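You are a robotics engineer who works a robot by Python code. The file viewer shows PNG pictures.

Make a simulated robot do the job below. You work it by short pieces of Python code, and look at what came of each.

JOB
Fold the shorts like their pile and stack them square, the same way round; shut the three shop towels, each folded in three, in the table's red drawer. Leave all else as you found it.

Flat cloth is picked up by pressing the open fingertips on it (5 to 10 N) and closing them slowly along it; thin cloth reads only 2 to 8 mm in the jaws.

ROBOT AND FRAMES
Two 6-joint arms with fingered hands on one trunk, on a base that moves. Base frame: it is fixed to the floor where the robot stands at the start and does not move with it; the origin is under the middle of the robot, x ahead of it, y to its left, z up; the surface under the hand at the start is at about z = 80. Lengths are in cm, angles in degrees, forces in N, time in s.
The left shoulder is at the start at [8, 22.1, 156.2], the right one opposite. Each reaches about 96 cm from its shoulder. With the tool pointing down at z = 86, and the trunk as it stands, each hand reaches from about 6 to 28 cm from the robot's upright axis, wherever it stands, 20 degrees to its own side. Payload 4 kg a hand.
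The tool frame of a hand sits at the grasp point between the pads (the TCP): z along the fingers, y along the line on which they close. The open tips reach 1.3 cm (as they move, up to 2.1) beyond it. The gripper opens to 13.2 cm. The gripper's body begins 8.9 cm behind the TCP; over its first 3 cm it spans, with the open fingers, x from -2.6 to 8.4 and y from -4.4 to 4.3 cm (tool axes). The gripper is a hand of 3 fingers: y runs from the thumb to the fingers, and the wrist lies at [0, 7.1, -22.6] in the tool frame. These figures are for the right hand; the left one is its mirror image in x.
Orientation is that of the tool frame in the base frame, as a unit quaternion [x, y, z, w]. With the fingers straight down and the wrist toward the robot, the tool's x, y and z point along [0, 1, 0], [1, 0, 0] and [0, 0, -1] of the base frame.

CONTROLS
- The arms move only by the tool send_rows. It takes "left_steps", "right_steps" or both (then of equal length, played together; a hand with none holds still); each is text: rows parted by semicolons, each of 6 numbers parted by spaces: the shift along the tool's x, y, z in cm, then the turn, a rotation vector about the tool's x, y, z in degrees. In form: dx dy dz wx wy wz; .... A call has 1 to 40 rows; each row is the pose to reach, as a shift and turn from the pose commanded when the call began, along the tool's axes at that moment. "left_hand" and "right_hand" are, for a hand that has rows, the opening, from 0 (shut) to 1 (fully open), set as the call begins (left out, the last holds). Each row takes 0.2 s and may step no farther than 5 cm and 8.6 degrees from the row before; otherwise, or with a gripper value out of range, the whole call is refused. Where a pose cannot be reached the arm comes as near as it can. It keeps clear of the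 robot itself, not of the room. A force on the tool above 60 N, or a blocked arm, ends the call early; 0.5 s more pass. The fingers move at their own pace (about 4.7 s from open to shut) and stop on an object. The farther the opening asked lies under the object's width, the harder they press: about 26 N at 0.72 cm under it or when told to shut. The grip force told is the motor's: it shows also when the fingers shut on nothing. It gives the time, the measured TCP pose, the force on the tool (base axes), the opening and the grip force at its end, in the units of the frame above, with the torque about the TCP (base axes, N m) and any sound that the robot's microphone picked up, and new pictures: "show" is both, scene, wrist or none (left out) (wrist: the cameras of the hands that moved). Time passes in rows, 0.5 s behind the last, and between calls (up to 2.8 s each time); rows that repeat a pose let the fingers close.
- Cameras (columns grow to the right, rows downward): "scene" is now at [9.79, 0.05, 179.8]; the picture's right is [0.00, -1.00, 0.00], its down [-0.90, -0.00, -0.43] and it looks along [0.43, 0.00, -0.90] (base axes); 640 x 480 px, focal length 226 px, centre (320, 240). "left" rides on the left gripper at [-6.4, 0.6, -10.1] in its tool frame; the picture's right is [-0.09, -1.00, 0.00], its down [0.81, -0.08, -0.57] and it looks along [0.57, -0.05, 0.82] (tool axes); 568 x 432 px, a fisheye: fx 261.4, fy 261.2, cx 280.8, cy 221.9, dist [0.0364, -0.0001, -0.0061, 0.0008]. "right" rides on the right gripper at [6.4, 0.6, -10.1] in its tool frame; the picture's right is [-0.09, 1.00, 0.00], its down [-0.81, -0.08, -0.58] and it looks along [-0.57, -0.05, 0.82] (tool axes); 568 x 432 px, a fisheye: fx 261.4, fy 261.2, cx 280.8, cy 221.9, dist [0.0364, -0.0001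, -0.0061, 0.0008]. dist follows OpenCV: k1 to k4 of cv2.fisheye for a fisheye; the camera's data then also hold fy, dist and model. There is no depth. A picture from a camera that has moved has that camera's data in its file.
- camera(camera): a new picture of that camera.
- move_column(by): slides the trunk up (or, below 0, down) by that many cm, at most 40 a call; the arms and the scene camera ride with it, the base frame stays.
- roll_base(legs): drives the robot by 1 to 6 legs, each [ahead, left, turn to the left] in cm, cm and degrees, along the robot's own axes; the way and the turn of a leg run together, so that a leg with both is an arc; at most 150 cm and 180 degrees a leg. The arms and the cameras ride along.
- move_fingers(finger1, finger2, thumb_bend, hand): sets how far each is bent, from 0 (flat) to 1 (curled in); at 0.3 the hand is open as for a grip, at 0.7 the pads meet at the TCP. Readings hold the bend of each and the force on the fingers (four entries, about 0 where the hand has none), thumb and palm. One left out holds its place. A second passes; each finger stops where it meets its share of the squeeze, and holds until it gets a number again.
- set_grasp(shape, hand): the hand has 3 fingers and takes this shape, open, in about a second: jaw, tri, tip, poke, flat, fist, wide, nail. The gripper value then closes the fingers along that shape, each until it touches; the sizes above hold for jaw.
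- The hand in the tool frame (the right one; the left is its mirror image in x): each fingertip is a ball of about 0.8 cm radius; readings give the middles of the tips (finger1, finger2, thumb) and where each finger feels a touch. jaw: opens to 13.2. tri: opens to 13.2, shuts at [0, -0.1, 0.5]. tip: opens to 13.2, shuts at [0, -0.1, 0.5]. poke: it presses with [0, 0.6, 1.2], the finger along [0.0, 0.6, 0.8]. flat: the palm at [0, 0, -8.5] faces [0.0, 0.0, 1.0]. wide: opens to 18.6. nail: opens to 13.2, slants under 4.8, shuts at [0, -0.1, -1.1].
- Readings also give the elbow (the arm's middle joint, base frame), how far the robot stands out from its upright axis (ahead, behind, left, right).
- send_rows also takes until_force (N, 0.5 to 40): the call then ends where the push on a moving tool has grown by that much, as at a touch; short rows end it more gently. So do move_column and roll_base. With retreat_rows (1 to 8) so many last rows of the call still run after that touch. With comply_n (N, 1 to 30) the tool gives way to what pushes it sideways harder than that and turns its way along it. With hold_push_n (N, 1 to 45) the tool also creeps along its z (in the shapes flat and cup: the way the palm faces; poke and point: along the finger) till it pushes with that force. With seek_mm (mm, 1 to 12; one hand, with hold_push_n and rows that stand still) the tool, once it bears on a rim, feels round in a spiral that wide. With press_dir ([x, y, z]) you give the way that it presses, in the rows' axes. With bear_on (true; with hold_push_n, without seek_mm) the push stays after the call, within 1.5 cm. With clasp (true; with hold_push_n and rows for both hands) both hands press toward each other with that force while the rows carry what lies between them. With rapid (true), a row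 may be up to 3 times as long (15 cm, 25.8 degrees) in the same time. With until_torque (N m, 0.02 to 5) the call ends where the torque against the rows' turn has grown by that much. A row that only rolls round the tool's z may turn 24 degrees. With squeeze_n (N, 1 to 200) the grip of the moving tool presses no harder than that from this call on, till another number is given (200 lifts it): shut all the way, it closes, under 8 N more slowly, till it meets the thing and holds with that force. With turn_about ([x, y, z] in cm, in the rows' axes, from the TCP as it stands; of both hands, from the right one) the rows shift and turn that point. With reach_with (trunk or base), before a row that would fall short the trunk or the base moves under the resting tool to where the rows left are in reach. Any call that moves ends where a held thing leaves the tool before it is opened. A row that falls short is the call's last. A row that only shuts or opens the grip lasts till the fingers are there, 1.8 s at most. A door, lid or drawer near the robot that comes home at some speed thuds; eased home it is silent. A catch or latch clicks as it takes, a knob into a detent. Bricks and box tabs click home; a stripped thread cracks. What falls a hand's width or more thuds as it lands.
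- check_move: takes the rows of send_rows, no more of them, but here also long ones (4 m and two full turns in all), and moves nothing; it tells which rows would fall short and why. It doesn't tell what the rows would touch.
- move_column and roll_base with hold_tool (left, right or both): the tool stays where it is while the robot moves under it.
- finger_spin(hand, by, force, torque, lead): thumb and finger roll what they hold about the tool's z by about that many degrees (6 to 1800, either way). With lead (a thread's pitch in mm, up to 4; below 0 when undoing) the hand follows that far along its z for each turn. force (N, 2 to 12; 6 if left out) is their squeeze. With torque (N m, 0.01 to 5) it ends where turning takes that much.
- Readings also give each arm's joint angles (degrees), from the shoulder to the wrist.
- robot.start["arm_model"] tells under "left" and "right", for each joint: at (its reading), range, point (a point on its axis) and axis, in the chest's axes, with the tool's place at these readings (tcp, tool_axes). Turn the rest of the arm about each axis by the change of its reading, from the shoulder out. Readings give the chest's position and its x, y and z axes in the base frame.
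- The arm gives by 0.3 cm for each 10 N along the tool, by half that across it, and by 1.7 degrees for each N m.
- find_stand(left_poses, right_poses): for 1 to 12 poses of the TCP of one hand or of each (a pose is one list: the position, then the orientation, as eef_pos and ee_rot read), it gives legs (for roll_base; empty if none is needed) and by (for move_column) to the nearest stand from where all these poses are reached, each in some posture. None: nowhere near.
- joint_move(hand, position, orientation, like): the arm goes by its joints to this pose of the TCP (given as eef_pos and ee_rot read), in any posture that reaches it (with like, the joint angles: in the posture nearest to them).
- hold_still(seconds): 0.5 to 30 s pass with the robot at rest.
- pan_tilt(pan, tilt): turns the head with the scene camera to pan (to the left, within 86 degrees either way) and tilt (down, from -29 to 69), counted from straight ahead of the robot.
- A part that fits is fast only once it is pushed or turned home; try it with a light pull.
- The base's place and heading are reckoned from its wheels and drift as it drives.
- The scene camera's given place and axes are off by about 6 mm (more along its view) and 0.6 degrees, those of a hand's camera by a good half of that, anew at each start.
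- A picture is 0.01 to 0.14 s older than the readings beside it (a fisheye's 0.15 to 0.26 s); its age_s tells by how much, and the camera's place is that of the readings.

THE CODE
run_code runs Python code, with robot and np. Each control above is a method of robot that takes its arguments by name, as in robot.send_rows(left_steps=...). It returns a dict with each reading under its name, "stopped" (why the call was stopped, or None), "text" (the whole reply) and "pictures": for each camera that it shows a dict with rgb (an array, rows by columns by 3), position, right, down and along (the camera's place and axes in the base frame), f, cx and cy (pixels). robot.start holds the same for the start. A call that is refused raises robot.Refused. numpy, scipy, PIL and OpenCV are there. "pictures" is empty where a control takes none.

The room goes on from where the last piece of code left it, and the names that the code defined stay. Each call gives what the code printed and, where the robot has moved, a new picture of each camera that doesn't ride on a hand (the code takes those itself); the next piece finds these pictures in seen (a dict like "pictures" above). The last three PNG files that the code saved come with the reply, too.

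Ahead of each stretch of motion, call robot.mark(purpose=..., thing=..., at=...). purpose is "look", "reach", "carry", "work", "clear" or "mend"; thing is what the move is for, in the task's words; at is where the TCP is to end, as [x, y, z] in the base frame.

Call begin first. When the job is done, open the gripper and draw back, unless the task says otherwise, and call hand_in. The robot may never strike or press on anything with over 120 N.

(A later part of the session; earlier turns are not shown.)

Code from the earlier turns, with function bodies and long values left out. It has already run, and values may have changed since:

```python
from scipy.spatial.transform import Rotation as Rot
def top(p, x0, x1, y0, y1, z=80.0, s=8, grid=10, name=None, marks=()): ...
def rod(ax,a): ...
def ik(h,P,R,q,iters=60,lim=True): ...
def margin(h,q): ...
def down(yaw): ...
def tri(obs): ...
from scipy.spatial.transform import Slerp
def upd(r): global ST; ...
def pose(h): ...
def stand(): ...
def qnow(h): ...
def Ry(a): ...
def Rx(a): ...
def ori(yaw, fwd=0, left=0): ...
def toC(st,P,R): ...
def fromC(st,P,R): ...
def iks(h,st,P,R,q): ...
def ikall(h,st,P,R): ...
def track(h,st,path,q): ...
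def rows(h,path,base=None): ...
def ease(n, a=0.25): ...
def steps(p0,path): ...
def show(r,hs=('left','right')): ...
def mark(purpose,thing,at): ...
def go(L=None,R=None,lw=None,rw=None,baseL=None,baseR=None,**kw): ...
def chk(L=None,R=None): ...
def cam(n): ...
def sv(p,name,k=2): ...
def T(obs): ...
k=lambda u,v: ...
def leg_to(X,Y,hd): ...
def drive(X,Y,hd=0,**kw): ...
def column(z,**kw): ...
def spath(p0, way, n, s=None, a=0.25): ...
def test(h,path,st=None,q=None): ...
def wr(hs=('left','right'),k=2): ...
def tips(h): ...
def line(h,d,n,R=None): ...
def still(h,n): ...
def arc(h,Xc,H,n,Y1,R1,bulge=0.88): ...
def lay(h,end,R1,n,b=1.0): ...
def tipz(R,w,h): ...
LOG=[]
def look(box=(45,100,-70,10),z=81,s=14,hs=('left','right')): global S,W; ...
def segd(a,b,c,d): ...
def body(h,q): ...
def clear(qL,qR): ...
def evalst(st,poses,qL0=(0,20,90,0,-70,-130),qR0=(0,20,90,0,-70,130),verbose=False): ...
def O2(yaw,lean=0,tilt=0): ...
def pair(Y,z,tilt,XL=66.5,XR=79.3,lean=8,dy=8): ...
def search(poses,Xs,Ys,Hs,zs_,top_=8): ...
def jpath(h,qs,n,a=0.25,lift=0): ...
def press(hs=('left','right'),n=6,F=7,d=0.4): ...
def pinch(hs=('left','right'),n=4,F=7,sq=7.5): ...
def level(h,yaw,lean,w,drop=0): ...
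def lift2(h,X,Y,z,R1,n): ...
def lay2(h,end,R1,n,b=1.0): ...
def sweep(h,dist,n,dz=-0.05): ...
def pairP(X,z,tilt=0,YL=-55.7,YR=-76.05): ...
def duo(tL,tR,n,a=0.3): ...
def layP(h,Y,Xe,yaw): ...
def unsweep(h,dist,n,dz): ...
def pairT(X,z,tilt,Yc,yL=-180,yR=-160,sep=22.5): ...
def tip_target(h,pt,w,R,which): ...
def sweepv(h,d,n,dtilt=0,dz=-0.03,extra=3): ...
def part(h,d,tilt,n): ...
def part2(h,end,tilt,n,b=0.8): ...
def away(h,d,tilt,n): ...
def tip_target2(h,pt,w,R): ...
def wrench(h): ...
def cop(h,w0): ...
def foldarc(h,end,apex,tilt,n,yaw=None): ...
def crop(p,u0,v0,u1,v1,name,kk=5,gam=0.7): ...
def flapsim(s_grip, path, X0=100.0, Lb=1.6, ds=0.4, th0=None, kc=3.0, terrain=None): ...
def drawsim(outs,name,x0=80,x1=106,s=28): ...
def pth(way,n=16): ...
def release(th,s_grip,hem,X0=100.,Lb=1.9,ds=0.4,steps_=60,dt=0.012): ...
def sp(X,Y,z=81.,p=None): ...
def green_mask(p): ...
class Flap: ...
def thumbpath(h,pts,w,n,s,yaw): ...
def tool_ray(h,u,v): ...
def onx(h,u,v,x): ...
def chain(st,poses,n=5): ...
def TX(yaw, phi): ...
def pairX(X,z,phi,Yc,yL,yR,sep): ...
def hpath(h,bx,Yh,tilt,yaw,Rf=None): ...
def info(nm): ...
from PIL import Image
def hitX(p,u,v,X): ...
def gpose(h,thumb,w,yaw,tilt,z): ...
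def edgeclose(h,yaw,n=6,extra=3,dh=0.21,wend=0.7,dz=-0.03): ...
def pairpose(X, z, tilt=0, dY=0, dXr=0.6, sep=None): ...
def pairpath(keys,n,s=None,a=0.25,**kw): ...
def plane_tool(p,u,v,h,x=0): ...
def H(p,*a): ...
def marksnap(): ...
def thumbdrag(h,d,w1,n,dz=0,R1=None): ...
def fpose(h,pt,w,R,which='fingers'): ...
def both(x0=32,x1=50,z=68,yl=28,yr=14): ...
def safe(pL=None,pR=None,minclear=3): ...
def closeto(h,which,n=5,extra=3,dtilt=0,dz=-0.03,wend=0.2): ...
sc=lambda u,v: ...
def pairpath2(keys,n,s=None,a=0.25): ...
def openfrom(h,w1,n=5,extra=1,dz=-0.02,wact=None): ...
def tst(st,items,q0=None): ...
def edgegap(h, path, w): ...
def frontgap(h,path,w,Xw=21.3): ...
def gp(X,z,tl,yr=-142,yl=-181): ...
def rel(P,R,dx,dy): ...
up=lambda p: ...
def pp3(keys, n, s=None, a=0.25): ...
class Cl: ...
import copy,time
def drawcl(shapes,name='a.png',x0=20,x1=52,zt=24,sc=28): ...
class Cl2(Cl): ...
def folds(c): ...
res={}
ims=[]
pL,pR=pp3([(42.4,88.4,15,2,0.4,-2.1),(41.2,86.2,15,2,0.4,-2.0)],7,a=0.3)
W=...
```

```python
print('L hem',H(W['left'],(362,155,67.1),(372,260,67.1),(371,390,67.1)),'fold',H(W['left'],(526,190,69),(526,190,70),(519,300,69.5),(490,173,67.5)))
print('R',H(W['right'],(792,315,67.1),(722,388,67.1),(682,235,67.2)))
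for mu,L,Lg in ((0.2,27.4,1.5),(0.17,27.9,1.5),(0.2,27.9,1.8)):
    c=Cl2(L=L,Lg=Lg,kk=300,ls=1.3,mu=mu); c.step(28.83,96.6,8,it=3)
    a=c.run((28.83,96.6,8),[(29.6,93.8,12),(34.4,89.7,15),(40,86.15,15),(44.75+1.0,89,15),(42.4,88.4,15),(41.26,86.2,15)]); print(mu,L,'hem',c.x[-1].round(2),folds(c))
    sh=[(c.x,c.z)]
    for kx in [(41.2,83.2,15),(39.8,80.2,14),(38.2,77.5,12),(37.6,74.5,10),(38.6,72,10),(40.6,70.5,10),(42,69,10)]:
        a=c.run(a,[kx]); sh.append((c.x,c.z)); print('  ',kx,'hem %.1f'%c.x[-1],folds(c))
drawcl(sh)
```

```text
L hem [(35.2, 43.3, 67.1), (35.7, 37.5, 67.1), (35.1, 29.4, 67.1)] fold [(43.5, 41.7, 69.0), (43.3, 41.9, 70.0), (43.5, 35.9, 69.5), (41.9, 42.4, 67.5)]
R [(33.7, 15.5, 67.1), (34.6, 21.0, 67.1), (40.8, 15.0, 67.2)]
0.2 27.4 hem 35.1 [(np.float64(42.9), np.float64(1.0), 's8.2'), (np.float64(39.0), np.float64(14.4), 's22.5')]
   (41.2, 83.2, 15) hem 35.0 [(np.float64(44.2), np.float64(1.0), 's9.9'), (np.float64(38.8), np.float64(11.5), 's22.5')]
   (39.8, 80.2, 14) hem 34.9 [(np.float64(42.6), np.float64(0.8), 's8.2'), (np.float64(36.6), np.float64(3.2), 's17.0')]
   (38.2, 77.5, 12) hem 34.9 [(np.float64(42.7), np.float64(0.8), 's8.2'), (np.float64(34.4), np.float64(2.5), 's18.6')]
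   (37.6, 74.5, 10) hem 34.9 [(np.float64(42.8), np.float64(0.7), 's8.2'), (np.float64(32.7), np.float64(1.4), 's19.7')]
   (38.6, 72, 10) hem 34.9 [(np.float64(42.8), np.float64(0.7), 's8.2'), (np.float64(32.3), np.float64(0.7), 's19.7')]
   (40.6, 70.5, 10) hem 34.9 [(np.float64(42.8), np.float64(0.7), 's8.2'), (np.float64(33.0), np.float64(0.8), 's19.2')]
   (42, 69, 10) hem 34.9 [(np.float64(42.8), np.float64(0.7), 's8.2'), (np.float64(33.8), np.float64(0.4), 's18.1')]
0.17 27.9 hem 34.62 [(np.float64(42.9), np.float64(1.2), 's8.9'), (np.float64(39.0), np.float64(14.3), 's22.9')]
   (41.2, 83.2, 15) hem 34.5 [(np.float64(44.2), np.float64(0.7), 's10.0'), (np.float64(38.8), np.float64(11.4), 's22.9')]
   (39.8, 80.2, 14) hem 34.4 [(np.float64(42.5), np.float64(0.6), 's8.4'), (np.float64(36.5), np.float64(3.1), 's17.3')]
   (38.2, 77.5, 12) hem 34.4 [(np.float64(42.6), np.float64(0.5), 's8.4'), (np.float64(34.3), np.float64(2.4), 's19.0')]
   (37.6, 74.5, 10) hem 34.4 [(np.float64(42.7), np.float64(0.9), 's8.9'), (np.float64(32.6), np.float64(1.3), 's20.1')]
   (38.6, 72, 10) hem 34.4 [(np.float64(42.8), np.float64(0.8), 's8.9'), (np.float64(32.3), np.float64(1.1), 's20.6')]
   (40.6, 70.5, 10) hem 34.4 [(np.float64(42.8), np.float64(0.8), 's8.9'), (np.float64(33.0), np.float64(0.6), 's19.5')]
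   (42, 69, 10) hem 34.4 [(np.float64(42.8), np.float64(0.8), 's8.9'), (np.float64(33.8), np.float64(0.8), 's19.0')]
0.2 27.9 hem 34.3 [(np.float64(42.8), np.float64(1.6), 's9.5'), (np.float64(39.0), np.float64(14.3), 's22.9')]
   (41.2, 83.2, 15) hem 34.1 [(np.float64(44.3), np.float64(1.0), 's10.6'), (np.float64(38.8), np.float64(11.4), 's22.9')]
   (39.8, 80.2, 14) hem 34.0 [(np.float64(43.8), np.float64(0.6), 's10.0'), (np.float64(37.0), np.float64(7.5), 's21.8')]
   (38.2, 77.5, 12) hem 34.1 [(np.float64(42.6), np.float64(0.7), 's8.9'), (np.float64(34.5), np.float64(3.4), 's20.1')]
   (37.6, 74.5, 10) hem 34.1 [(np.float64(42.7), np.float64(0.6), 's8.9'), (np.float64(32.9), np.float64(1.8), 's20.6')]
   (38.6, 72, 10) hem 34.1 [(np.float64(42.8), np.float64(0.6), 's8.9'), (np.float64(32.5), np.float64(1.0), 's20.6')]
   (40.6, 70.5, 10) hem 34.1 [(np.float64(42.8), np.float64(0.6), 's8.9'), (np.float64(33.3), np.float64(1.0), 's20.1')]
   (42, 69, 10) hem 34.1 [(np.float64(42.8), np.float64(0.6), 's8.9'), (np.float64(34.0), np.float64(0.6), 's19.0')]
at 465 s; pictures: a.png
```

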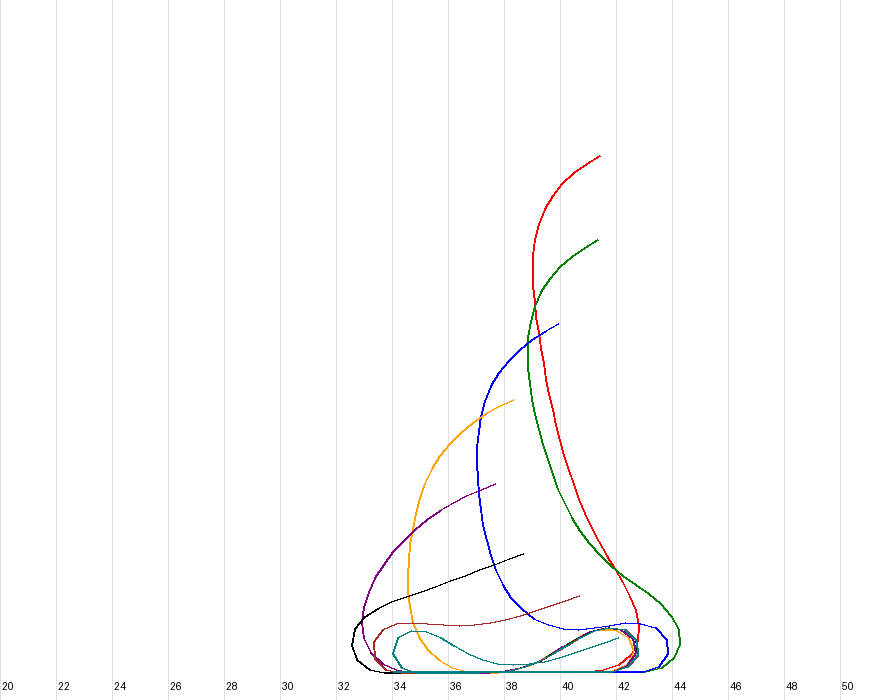

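```python
pL,pR=pp3([(41.9,83.5,15,2,0.0,-1.8),(41.0,80.6,14,2,-0.5,-1.6),(39.2,77.6,13,2,-0.8,-1.5),(38.6,75.2,12,2,-1.0,-1.3)],12,a=0.25)
print(edgegap('left',pL,0.1),edgegap('right',pR,0.3))
if safe(pL,pR):
    mark('work','purple shop towel',pL[-1][0])
    r=go(pL,pR)
    W=wr(); S=cam('scene'); both(28,50,z=68,yl=30,yr=10)
```

```text
3.61 3.56
OK every row is in reach | err 0.01 0.01 margin 33.4 19.3 clear 10.9
t 468.2 stopped None
  left [38.59 38.95 75.2 ] z [ 0.21 -0.01 -0.98] yaw -179 F [-0.4  0.1 -0.5] w 0.08 g 13.7 q [ -26.   -9.   79.  -48.  -29. -118.]
  right [37.65 18.38 73.92] z [ 0.2   0.01 -0.98] yaw -148 F [ 0.3 -0.4  0.1] w 0.26 g 14.0 q [-16. -10.  78.  24. -19. 143.]
  stand [ -6.7  29.3  -0.5 149. ]
at 468 s; pictures: scene, l.png, r.png, a.png
```

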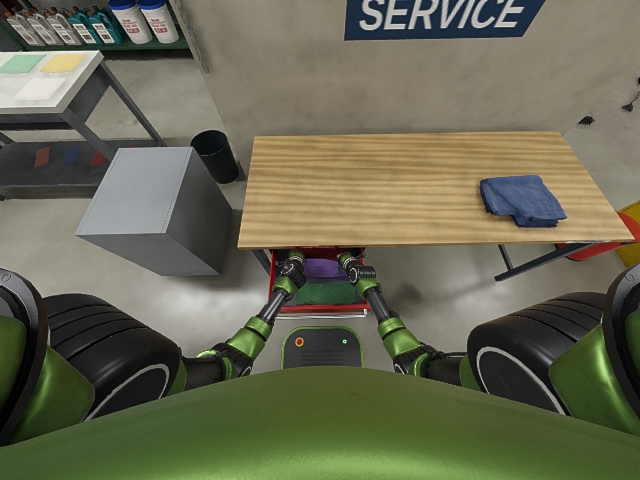

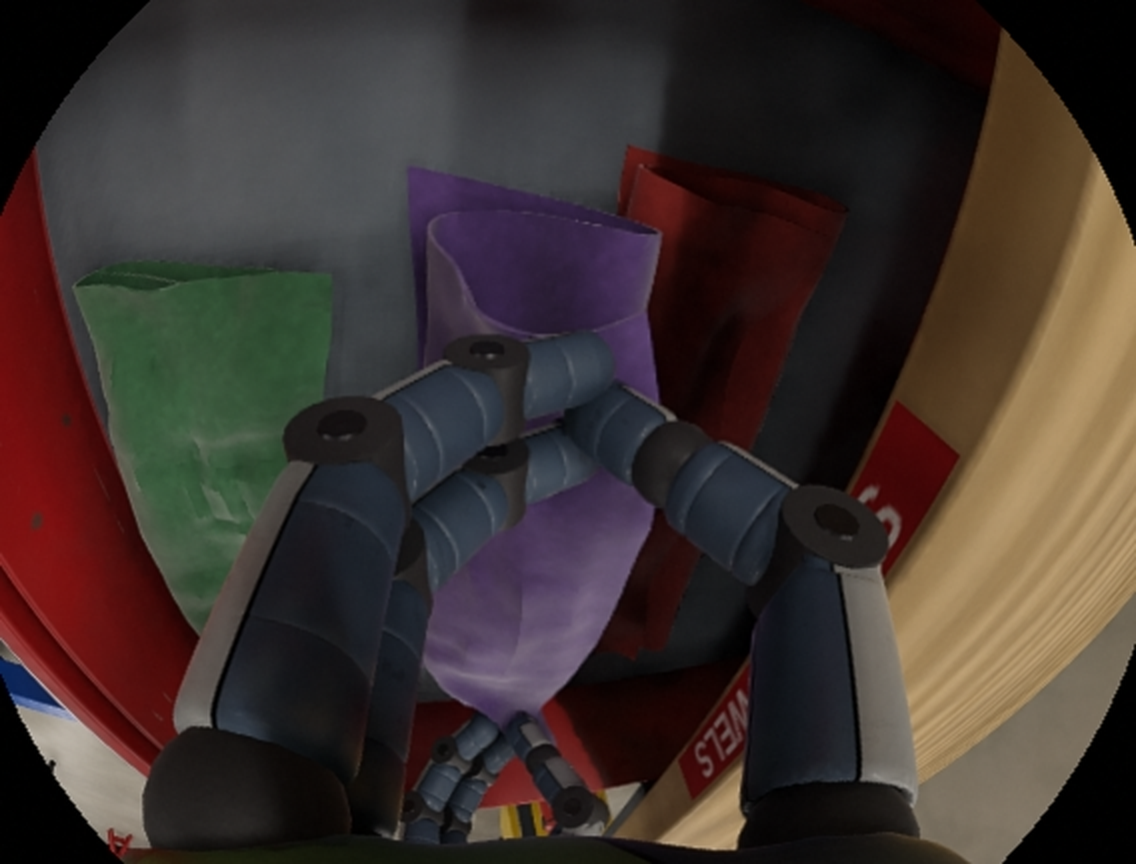

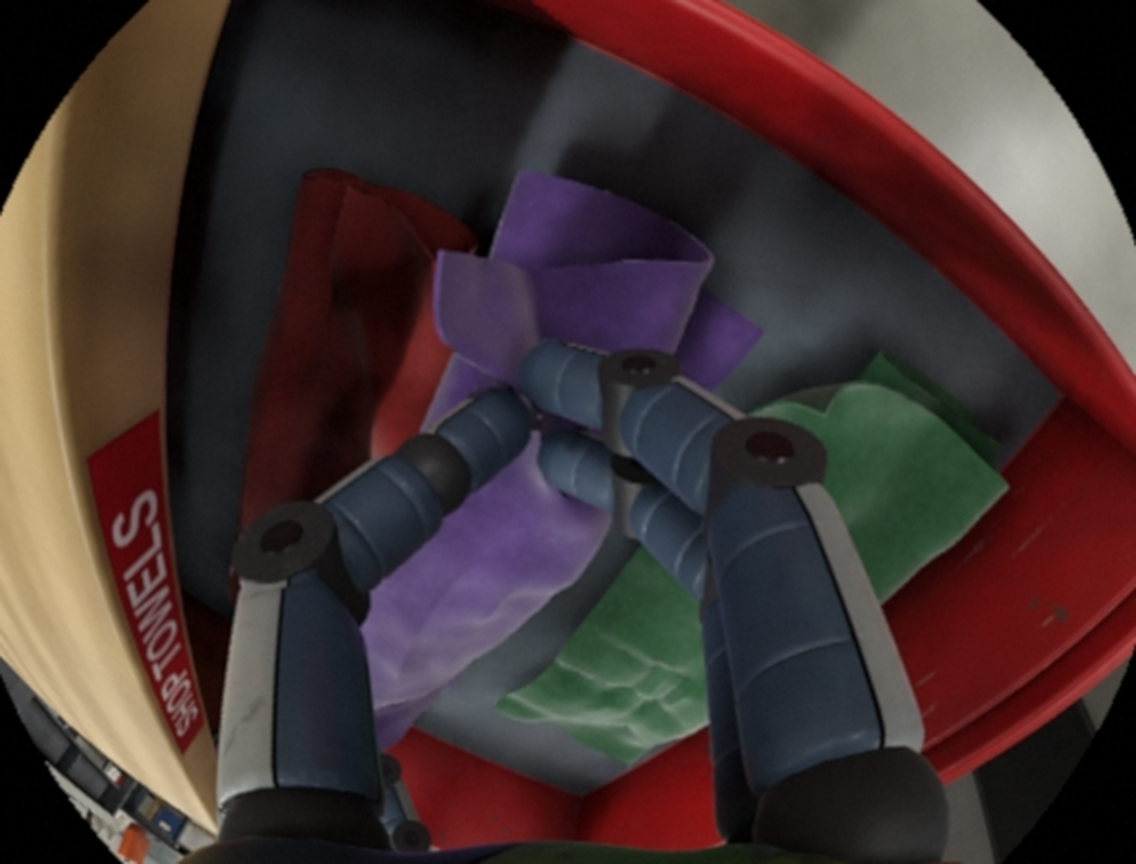

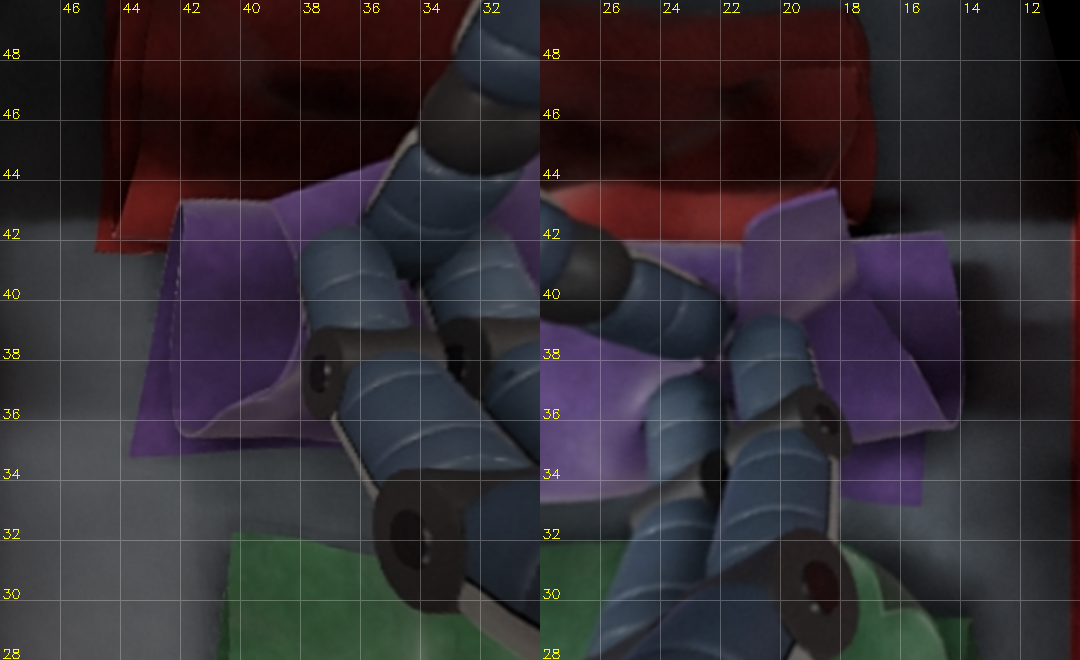

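```python
pL,pR=pp3([(38.9,72.6,12,2,-1.6,-1.0),(40.2,70.9,13,2,-2.4,-0.8),(41.4,70.0,14,2,-2.9,-0.6)],8,a=0.25)
print(edgegap('left',pL,0.1),edgegap('right',pR,0.3))
if safe(pL,pR):
    mark('work','purple shop towel',pL[-1][0])
    r=go(pL,pR)
    W=wr(); S=cam('scene'); both(28,50,z=68,yl=30,yr=10)
```

```text
1.81 5.02
OK every row is in reach | err 0.01 0.01 margin 54.1 29.7 clear 11.9
t 470.3 stopped None
  left [41.32 38.96 70.  ] z [ 0.24  0.   -0.97] yaw -179 F [-0.3 -1.3 -0.2] w 0.08 g 14.2 q [-24.  -1.  59. -71. -22. -94.]
  right [38.52 18.36 69.42] z [ 0.24 -0.   -0.97] yaw -148 F [0.2 0.1 0.8] w 0.26 g 14.0 q [-17.  -5.  63.  50.  -8. 116.]
  stand [ -6.7  29.3  -0.5 149. ]
at 470 s; pictures: scene, l.png, r.png, a.png
```

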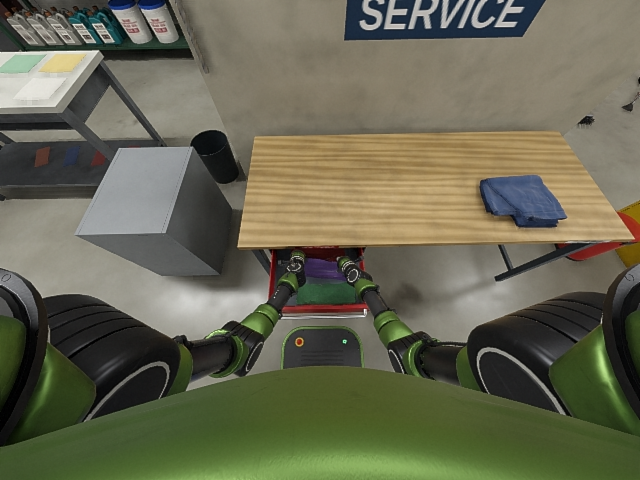

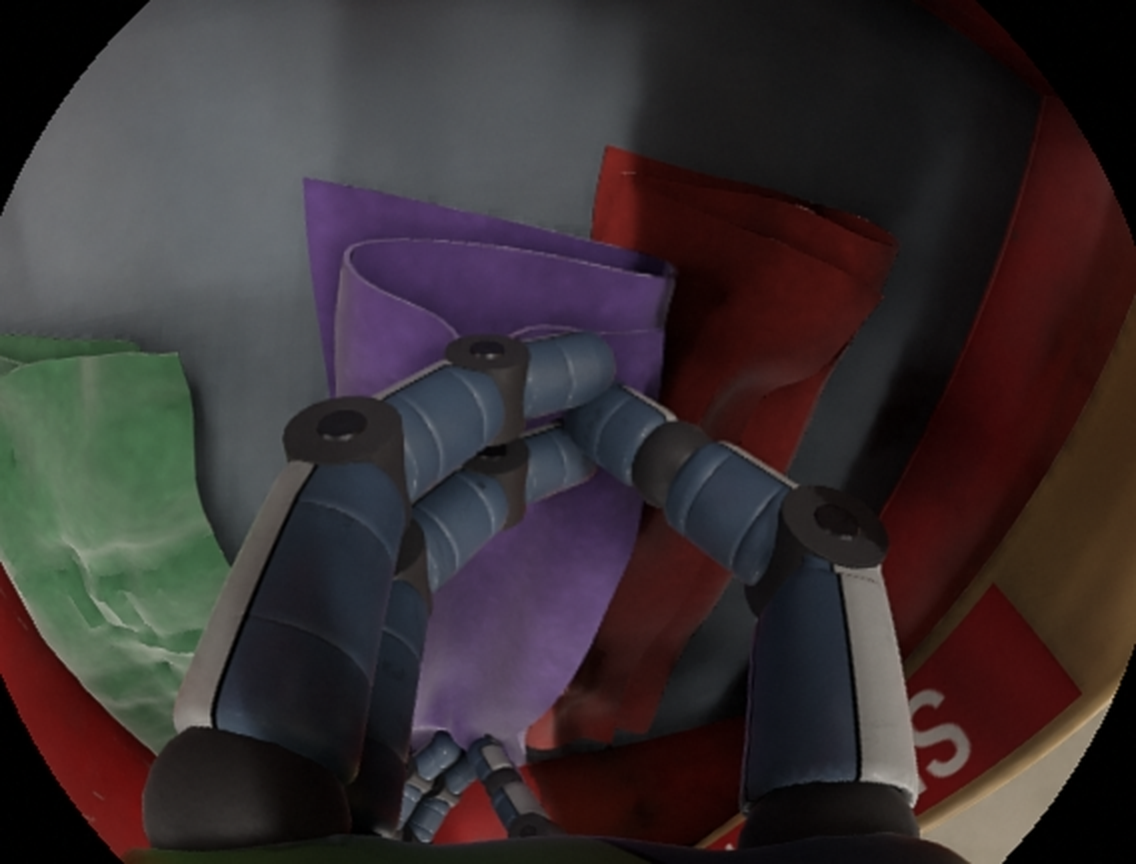

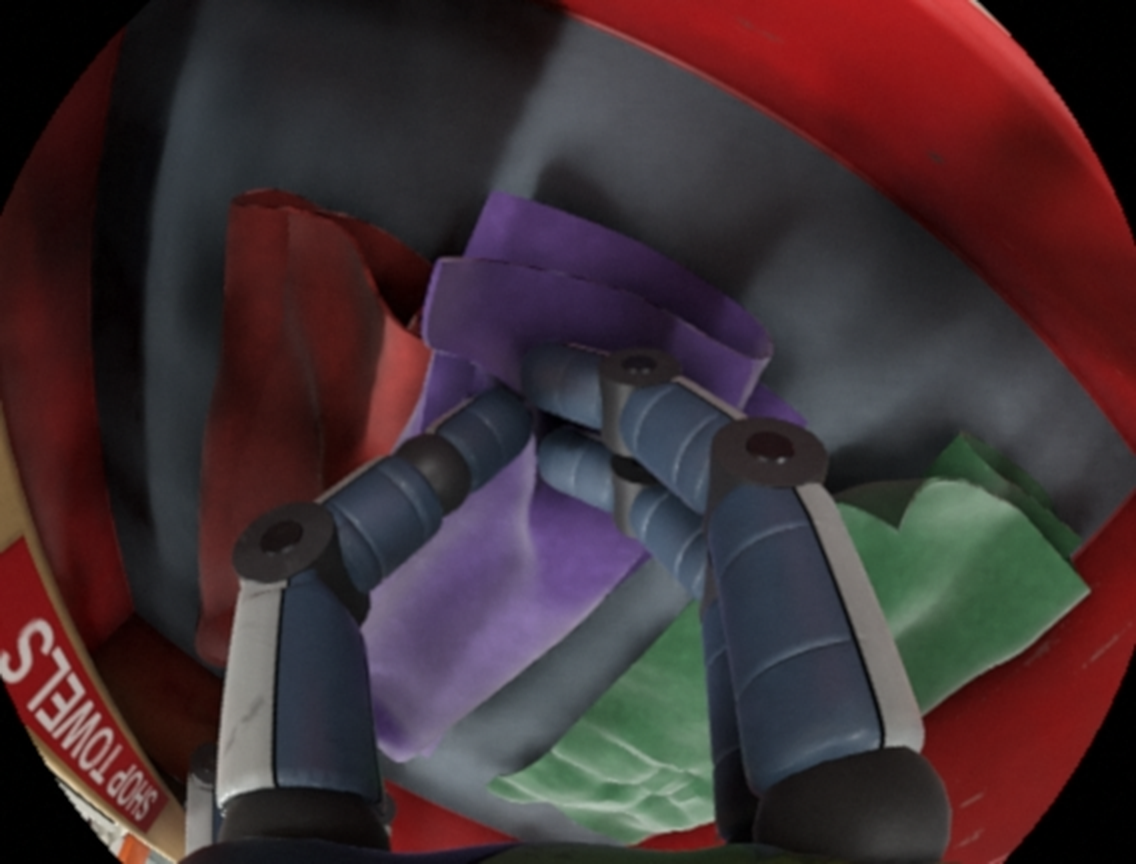

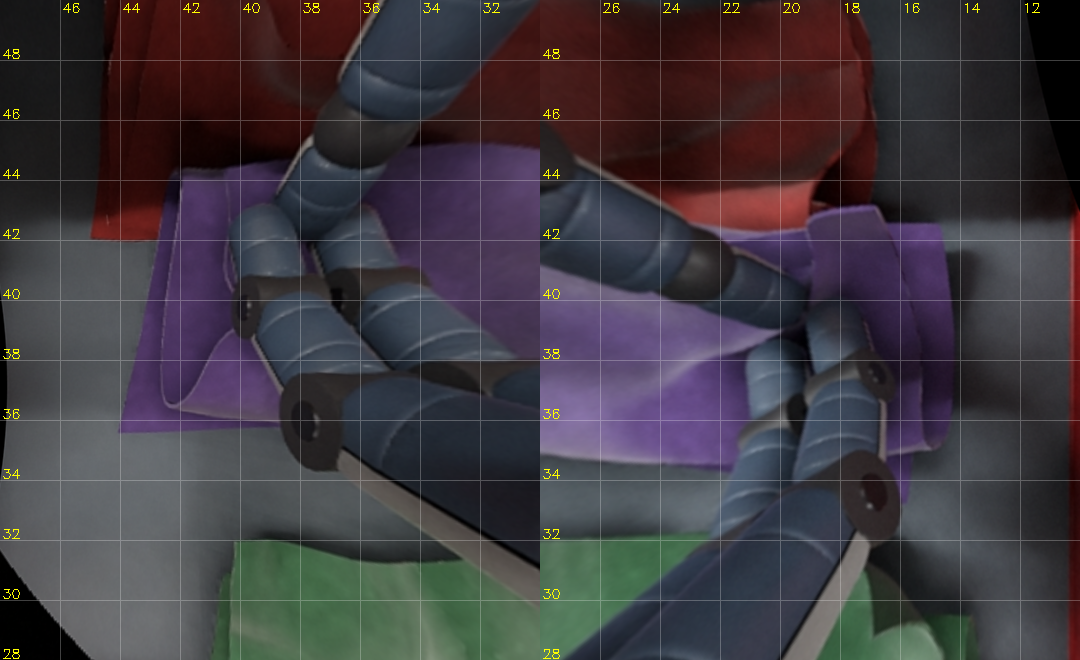

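```python
PL,RL=pose('left'); PR,RR=pose('right')
RL1=Ry(-2)@RL
a1=(PL+[0.5,0,-0.45],RL1); dR=-RR[:,1]*1.15; dR[2]=0; b1=(PR+dR+[0,0,-0.25],RR)
pL=spath((PL,RL),[a1],5,a=0.1)+[a1]*2+spath(a1,[(a1[0]+[-0.9,0,1.7],RL1),(a1[0]+[-2.8,0,4.5],RL1)],6)
pR=spath((PR,RR),[b1],5,a=0.1)+[b1]*2+spath(b1,[(b1[0]+[-0.2,0,2.0],RR),(b1[0]+[-0.8,0,4.8],RR)],6)
print(edgegap('left',pL,2.4),edgegap('right',pR,2.6)); test('left',pL); test('right',pR)
if safe(pL,pR) and edgegap('left',pL,2.4)>0.6:
    mark('clear','purple shop towel',pL[-1][0])
    r=go(pL,pR,lw=2.4,rw=2.6)
    W=wr(); S=cam('scene'); both(28,50,z=68,yl=30,yr=10)
```

```text
1.02 3.34
left err 0.01 margin 54 |j5|min 21 dq 6 end [ -26.   -8.   74.  -61.  -26. -105.] steps [1.2 0.4]
right err 0.01 margin 26 |j5|min 8 dq 9 end [-18.  -9.  76.  21. -16. 146.] steps [1.1 0. ]
OK every row is in reach | err 0.01 0.01 margin 53.5 26.3 clear 11.8
t 473.4 stopped None
  left [39.1  39.01 74.03] z [ 0.27  0.   -0.96] yaw -179 F [-0.3 -0.7 -0.7] w 2.45 g 0.0 q [ -26.   -9.   74.  -61.  -26. -105.]
  right [38.68 18.91 73.97] z [ 0.24 -0.   -0.97] yaw -148 F [ 1.2 -0.5  0.1] w 2.64 g 0.0 q [-18. -10.  76.  22. -16. 146.]
  stand [ -6.7  29.3  -0.5 149. ]
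at 473 s; pictures: scene, l.png, r.png, a.png
```

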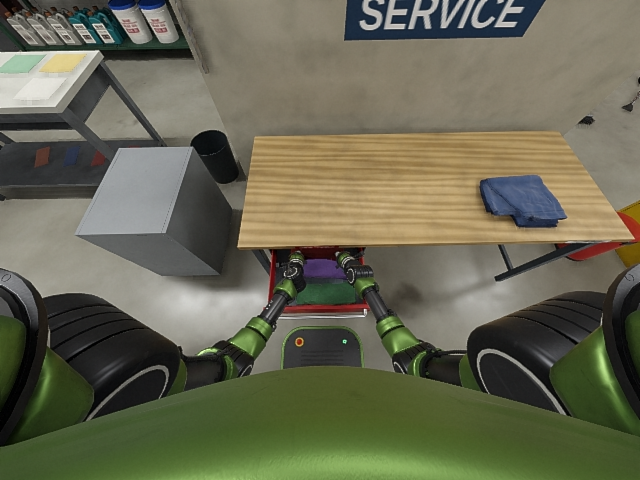

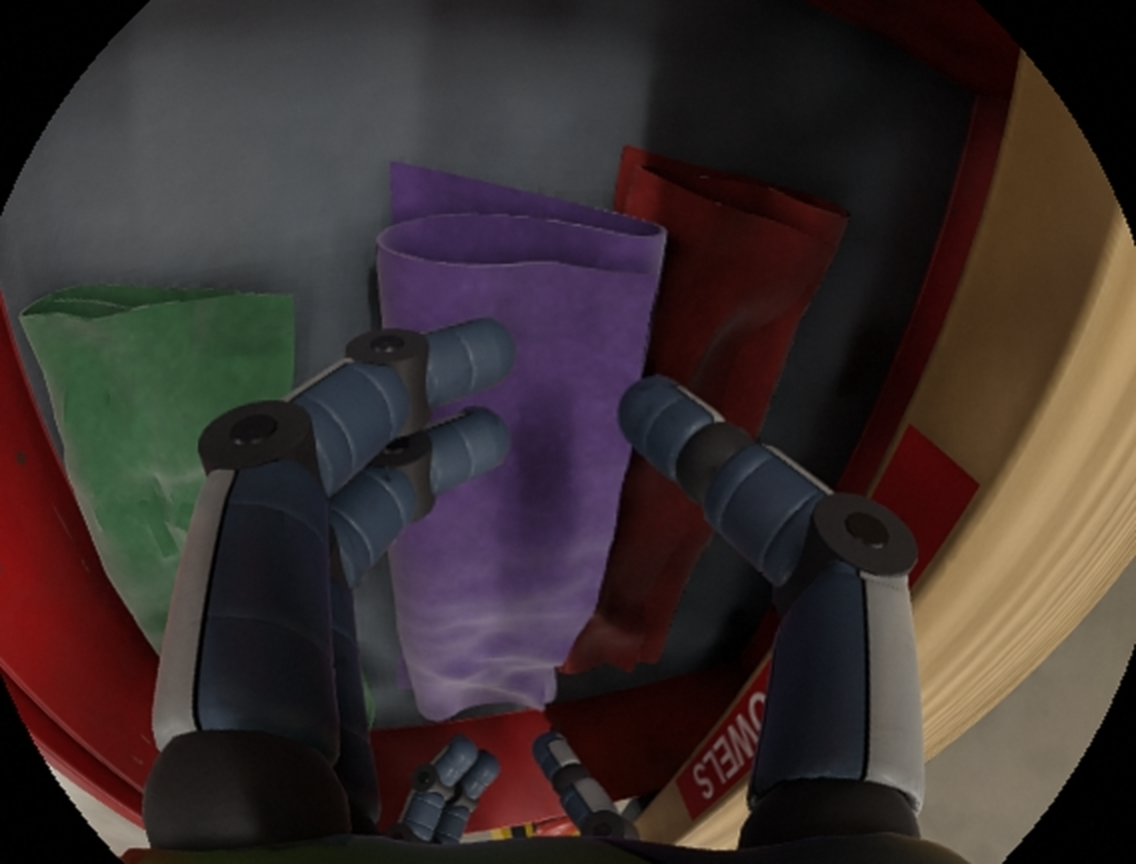

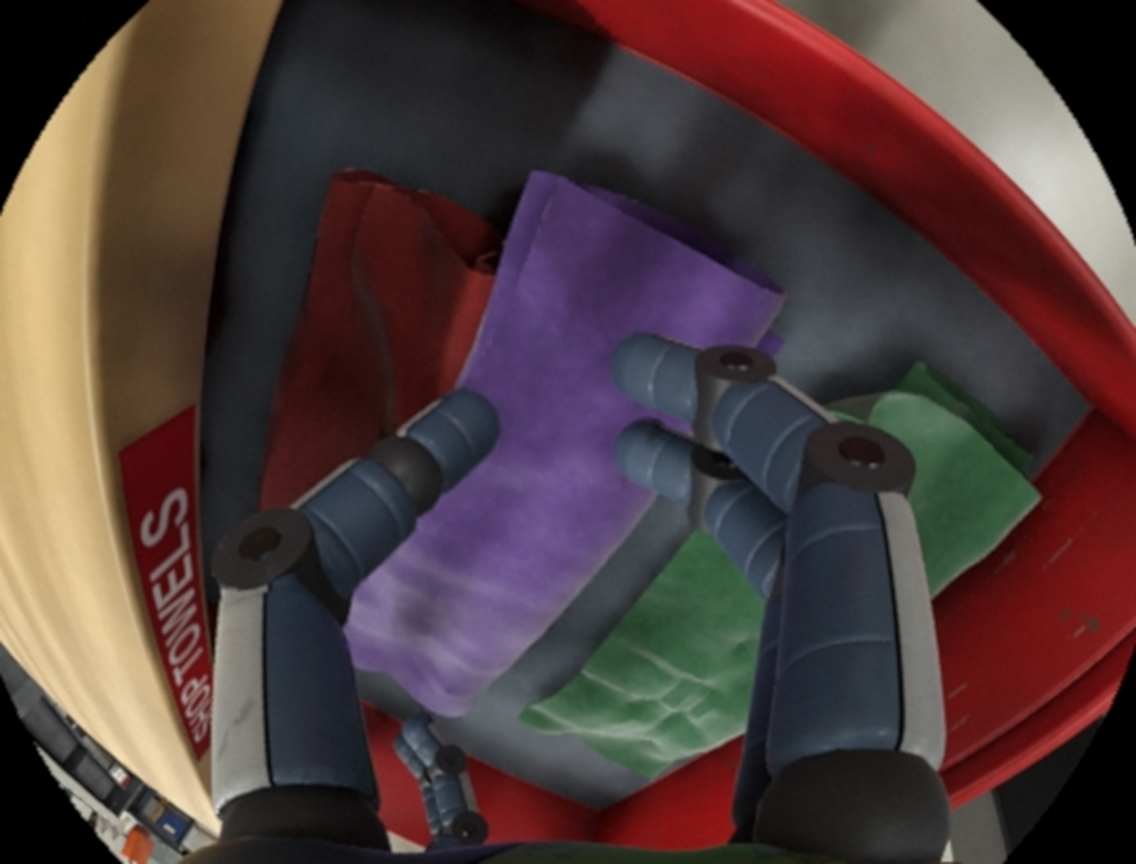

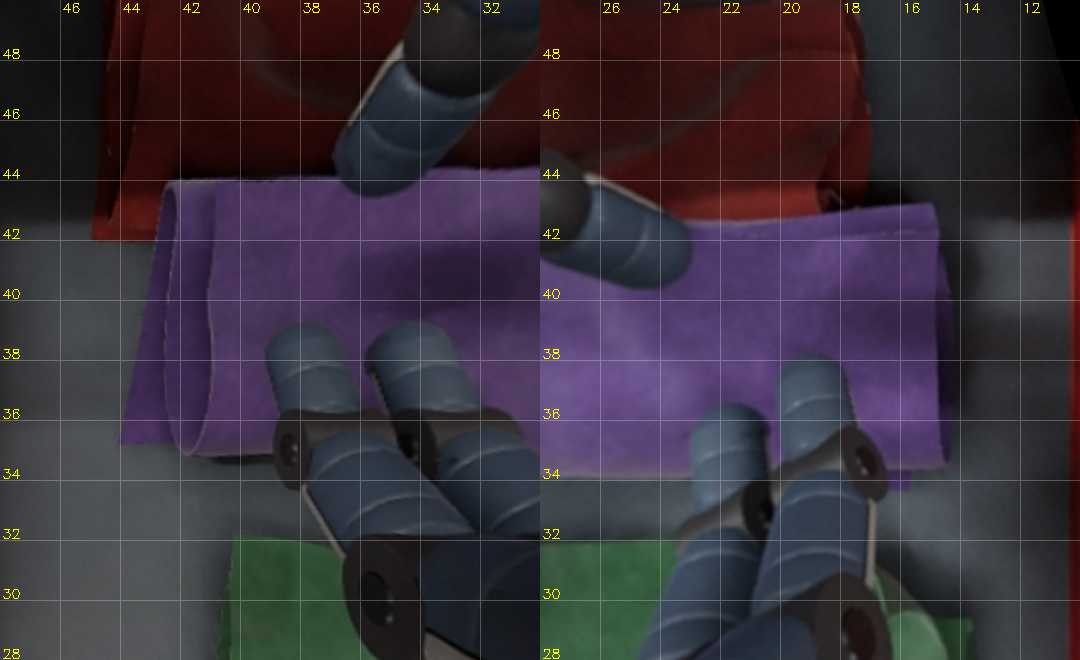

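```python
ims=[]
for p in [LOG[85][1]['right'],LOG[86][1]['right'],W['right']]:
    top(p,18,36,8,26,z=67.8,s=28,grid=2,name='a.png'); a=np.array(Image.open('a.png').convert('RGB')).astype(float); ims.append((255*(a/255)**0.7).astype('uint8'))
Image.fromarray(np.hstack(ims)).save('a.png')
crop(W['right'],780,320,1100,640,'r.png',kk=6)
Image.fromarray(np.hstack([LOG[85][1]['right']['rgb'],LOG[86][1]['right']['rgb']])).save('l.png')
```

```text
at 473 s; pictures: a.png, r.png, l.png
```

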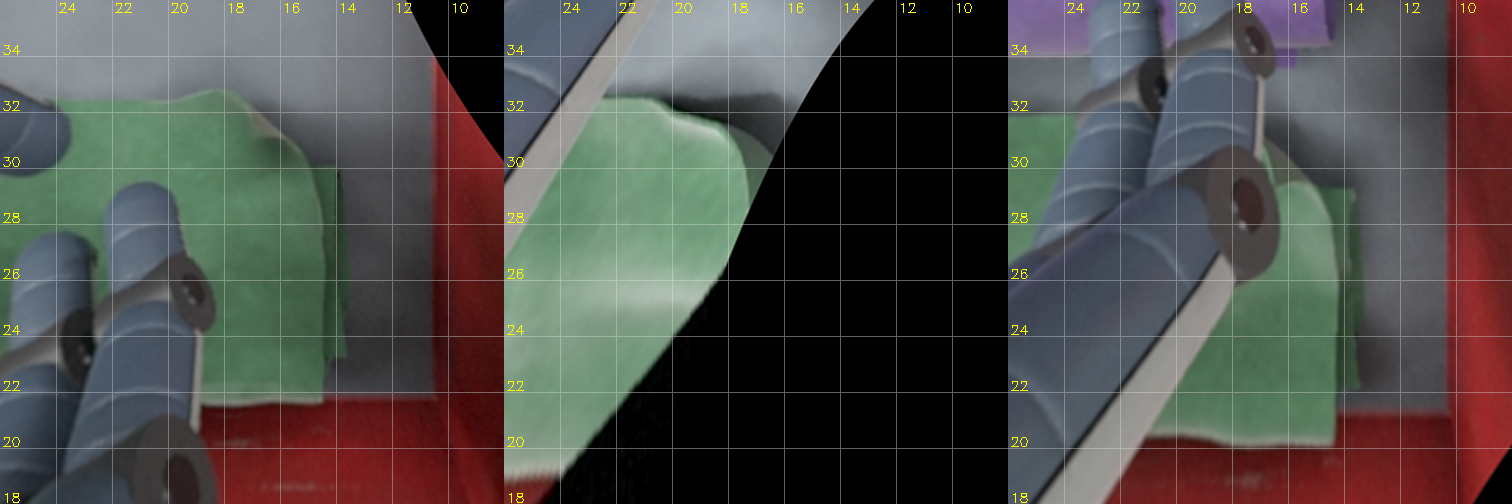

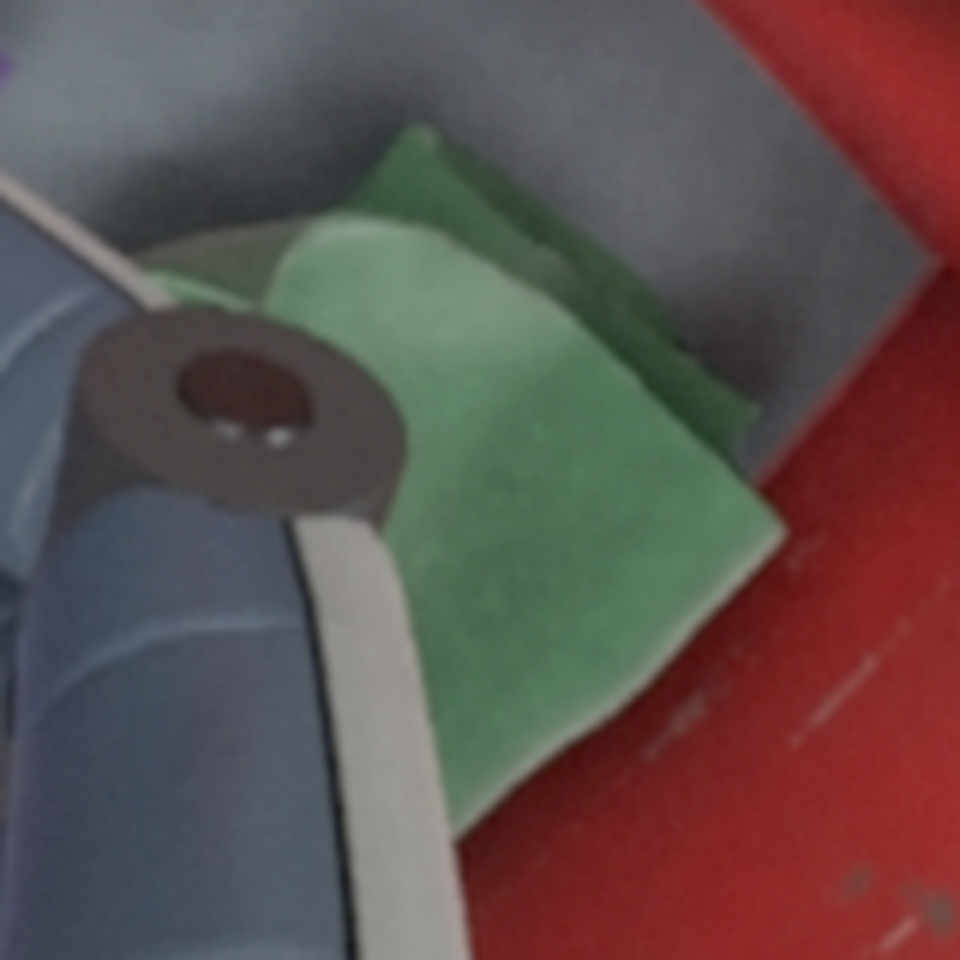

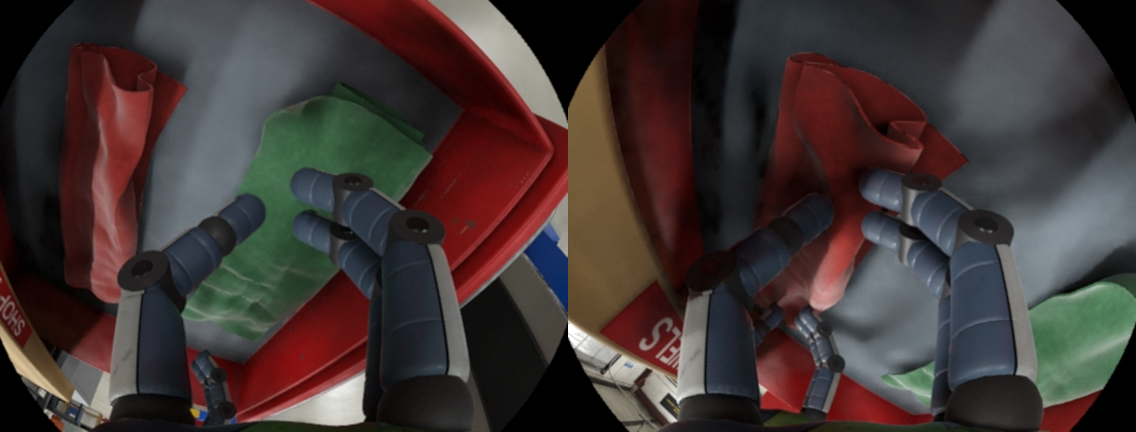

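```python
print('bar now',H(W['left'],(20,315,67.8)))
def pushpath(h,Yh,t0,t1,yaw=-180,X0=12.6,X1=42.6,z=74.0):
    P,R=pose(h)
    R0=Ry(-t0)@ori(yaw); R1=Ry(-t1)@ori(yaw)
    Rm=Slerp([0,1],Rot.from_matrix([R,R0]))(0.4).as_matrix()
    p1=spath((P,R),[(np.array([33,P[1]*0.8+Yh*0.2,80.5]),Rm),(np.array([19,Yh,82.0]),R0),(np.array([X0+0.2,Yh,78.5]),R0),(np.array([X0,Yh,z]),R0)],18)
    p2=spath(p1[-1],[(np.array([X1,Yh,z]),R1)],18)
    return p1,p2
for Yh in (31,36,41):
  for t0,t1 in ((15,35),(25,35),(35,35),(45,45),(60,60)):
    p1,p2=pushpath('left',Yh,t0,t1)
    q,e=track('left',stand(),p1+p2,qnow('left'))
    txt=robot.check_move(left_steps=rows('left',p1+p2))['text'].split('\n')[0]
    print(Yh,t0,t1,'err %.2f'%e.max(),'marg %.0f'%min(margin('left',x) for x in q),'j5min %.0f'%np.abs(q[:,4]).min(),'dq %.0f'%np.abs(np.diff(q,axis=0)).max(),q[17].round(),q[-1].round(),'gap',edgegap('left',p2,0.1),txt[:110])
```

```text
bar now [(21.9, 40.6, 67.8)]
31 15 35 err 0.02 marg 14 j5min 27 dq 8 [-93. -19.  83. -56. -78. -66.] [ -42.    2.   52. -108.  -43.  -52.] gap 1.87 every row is in reach
31 25 35 err 0.02 marg 5 j5min 26 dq 9 [-102.  -16.   76.  -62.  -88.  -57.] [ -42.    2.   52. -108.  -43.  -52.] gap 1.87 every row is in reach
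31 35 35 err 1.39 marg 0 j5min 26 dq 9 [-107.  -12.   66.  -66.  -97.  -50.] [ -42.    2.   52. -108.  -43.  -52.] gap 1.87 left hand would fall short: row 14, 15, 16, 17, 18, 19, 20 (row 14: joint 1 at its end (1 is at the shoulder);
31 45 45 err 4.49 marg 0 j5min 26 dq 10 [-107.   -5.   52.  -68. -105.  -42.] [ -44.    6.   38. -122.  -56.  -36.] gap 2.62 left hand would fall short: row 14, 15, 16, 17, 18, 19, 20, 21 (row 14: joint 1 at its end (1 is at the should
31 60 60 err 8.21 marg 0 j5min 26 dq 19 [-107.    9.   20.  -65. -114.  -26.] [ -47.   10.   24. -133.  -75.  -24.] gap 3.61 left hand would fall short: row 13, 14, 15, 16, 17, 18, 19, 20, 21, 22, 23, 24, 25, 26, 27, 28, 29, 30, 31, 32
36 15 35 err 0.02 marg 12 j5min 26 dq 10 [-95. -26.  87. -56. -78. -64.] [ -34.   -3.   58. -115.  -37.  -50.] gap 1.87 every row is in reach
36 25 35 err 0.02 marg 1 j5min 26 dq 11 [-106.  -23.   80.  -60.  -90.  -54.] [ -34.   -3.   58. -115.  -37.  -50.] gap 1.87 every row is in reach
36 35 35 err 4.33 marg 0 j5min 26 dq 11 [-107.  -18.   71.  -62. -101.  -46.] [ -34.   -3.   58. -115.  -37.  -50.] gap 1.87 left hand would fall short: row 14, 15, 16, 17, 18, 19, 20, 21 (row 14: joint 1 at its end (1 is at the should
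36 45 45 err 8.13 marg 0 j5min 26 dq 12 [-107.  -12.   57.  -61. -110.  -39.] [ -37.   -0.   46. -129.  -51.  -34.] gap 2.62 left hand would fall short: row 13, 14, 15, 16, 17, 18, 19, 20, 21, 22 (row 13: joint 1 at its end (1 is at th
36 60 60 err 11.57 marg 0 j5min 26 dq 18 [-107.    9.   14.  -53. -114.  -18.] [ -39.   10.   18. -140.  -77.  -18.] gap 3.61 left hand would fall short: row 13, 14, 15, 16, 17, 18, 19, 20, 21, 22, 23, 31, 32, 33, 34, 35, 36 (row 13: jo
41 15 35 err 0.01 marg 10 j5min 26 dq 15 [-97. -32.  90. -56. -78. -60.] [ -24.   -7.   61. -127.  -30.  -43.] gap 1.87 every row is in reach
41 25 35 err 3.12 marg 0 j5min 26 dq 16 [-107.  -28.   83.  -56.  -94.  -48.] [ -24.   -7.   61. -127.  -30.  -43.] gap 1.87 left hand would fall short: row 14, 15, 16, 17, 18, 19, 20 (row 14: joint 1 at its end (1 is at the shoulder);
41 35 35 err 9.90 marg 0 j5min 26 dq 16 [-107.  -23.   74.  -51. -109.  -38.] [ -24.   -7.   61. -127.  -30.  -43.] gap 1.87 left hand would fall short: row 13, 14, 15, 16, 17, 18, 19, 20, 21, 22 (row 13: joint 1 at its end (1 is at th
41 45 45 err 12.83 marg 0 j5min 26 dq 17 [-107.  -16.   61.  -47. -115.  -30.] [ -26.   -5.   51. -141.  -45.  -27.] gap 2.62 left hand would fall short: row 13, 14, 15, 16, 17, 18, 19, 20, 21, 22, 23 (row 13: joint 1 at its end (1 is a
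41 60 60 err 15.92 marg 0 j5min 26 dq 16 [-107.    5.   18.  -38. -115.  -13.] [ -29.    9.   17. -150.  -77.  -12.] gap 3.61 left hand would fall short: row 12, 13, 14, 15, 16, 17, 18, 19, 20, 21, 22, 23, 24, 33, 34, 35, 36 (row 12: jo
at 473 s; pictures: scene
```

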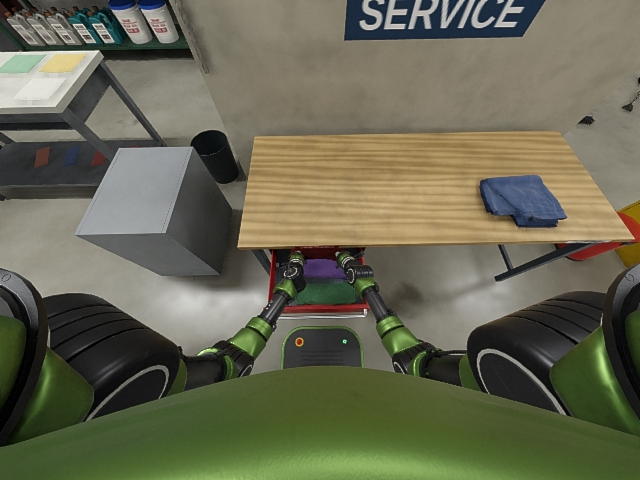

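```python
p1,p2=pushpath('left',31,22,35,X0=12.3,z=73.4)
PR,RR=pose('right')
pR=spath((PR,RR),[(np.array([36,17,82]),RR),(np.array([32,9,93]),Ry(-12)@ori(-145)),(np.array([30,2,100]),Ry(-12)@ori(-140))],18)
print('gapR',min(edgegap('right',[p],min(13.2,2.6+0.6*(i+1))) for i,p in enumerate(pR)),'gapL',edgegap('left',p1,2.4),'front',[tuple(p[0].round(1)) for p in p1])
test('left',p1); test('right',pR)
ok=safe(p1,pR)
```

```text
gapR 3.59 gapL 2.84 front [(np.float64(38.9), np.float64(39.0), np.float64(74.3)), (np.float64(38.4), np.float64(38.9), np.float64(75.2)), (np.float64(37.5), np.float64(38.7), np.float64(76.5)), (np.float64(36.1), np.float64(38.3), np.float64(78.3)), (np.float64(34.3), np.float64(37.8), np.float64(79.9)), (np.float64(32.2), np.float64(37.1), np.float64(80.7)), (np.float64(30.0), np.float64(36.0), np.float64(81.1)), (np.float64(27.6), np.float64(34.5), np.float64(81.5)), (np.float64(25.1), np.float64(33.0), np.float64(81.7)), (np.float64(22.5), np.float64(31.8), np.float64(81.9)), (np.float64(20.0), np.float64(31.1), np.float64(82.0)), (np.float64(17.2), np.float64(31.0), np.float64(81.7)), (np.float64(14.1), np.float64(31.0), np.float64(80.3)), (np.float64(12.5), np.float64(31.0), np.float64(78.5)), (np.float64(12.4), np.float64(31.0), np.float64(76.6)), (np.float64(12.3), np.float64(31.0), np.float64(74.9)), (np.float64(12.3), np.float64(31.0), np.float64(73.8)), (np.float64(12.3), np.float64(31.0), np.float64(73.4))]
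left err 0.00 margin 6 |j5|min 26 dq 9 end [-101.  -17.   77.  -60.  -85.  -59.] steps [3.4 0.7]
right err 0.01 margin 13 |j5|min 16 dq 6 end [ 26. -24. 134.  42. -81. 114.] steps [2.5 1.2]
NOT OK right hand would fall short: row 14, 15, 16, 17, 18 (row 14: the arm would meet the robot's body; short by 1.7 cm and 1.0 degrees; the last pose is in reach wit | err 0.00 0.01 margin 6.4 13.5 clear 11.8
at 473 s; pictures: scene
```

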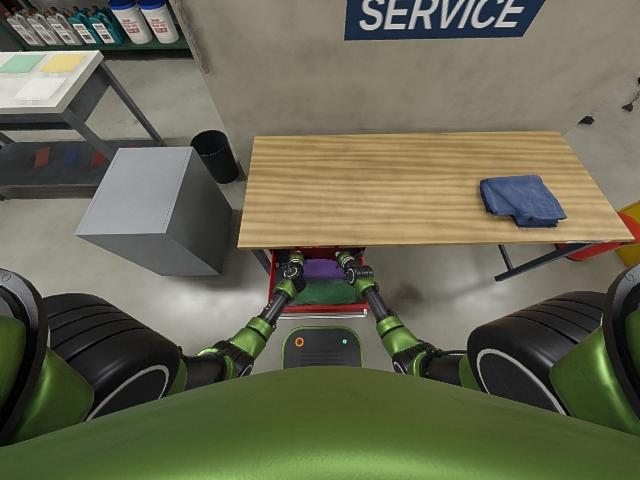

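```python
pR=spath((PR,RR),[(np.array([36,17,82]),RR),(np.array([34.5,12,91]),Ry(-12)@ori(-147)),(np.array([34,8,97]),Ry(-12)@ori(-145))],18)
print('gapR',min(edgegap('right',[p],min(13.2,2.6+0.6*(i+1))) for i,p in enumerate(pR)))
if safe(p1,pR):
    mark('reach','red drawer',p1[-1][0])
    r=go(p1,pR,lw=0,rw=13.2)
    W=wr(); S=cam('scene'); top(S,5,60,5,60,z=67.6,s=16,grid=5,name='a.png')
```

```text
gapR 3.58
OK every row is in reach | err 0.00 0.02 margin 6.4 19.8 clear 11.7
t 477.5 stopped None
  left [12.25 31.04 73.31] z [ 0.38 -0.   -0.93] yaw 180 F [ 0.2 -1.  -0.8] w 0.0 g 3.4 q [-101.  -16.   76.  -60.  -85.  -58.]
  right [33.89  8.05 96.94] z [ 0.21  0.01 -0.98] yaw -144 F [ 0.6  0.5 -0.4] w 13.09 g 0.0 q [  8. -23. 128.  32. -64. 130.]
  stand [ -6.8  29.3  -0.5 149. ]
at 479 s; pictures: scene, l.png, r.png, a.png
```

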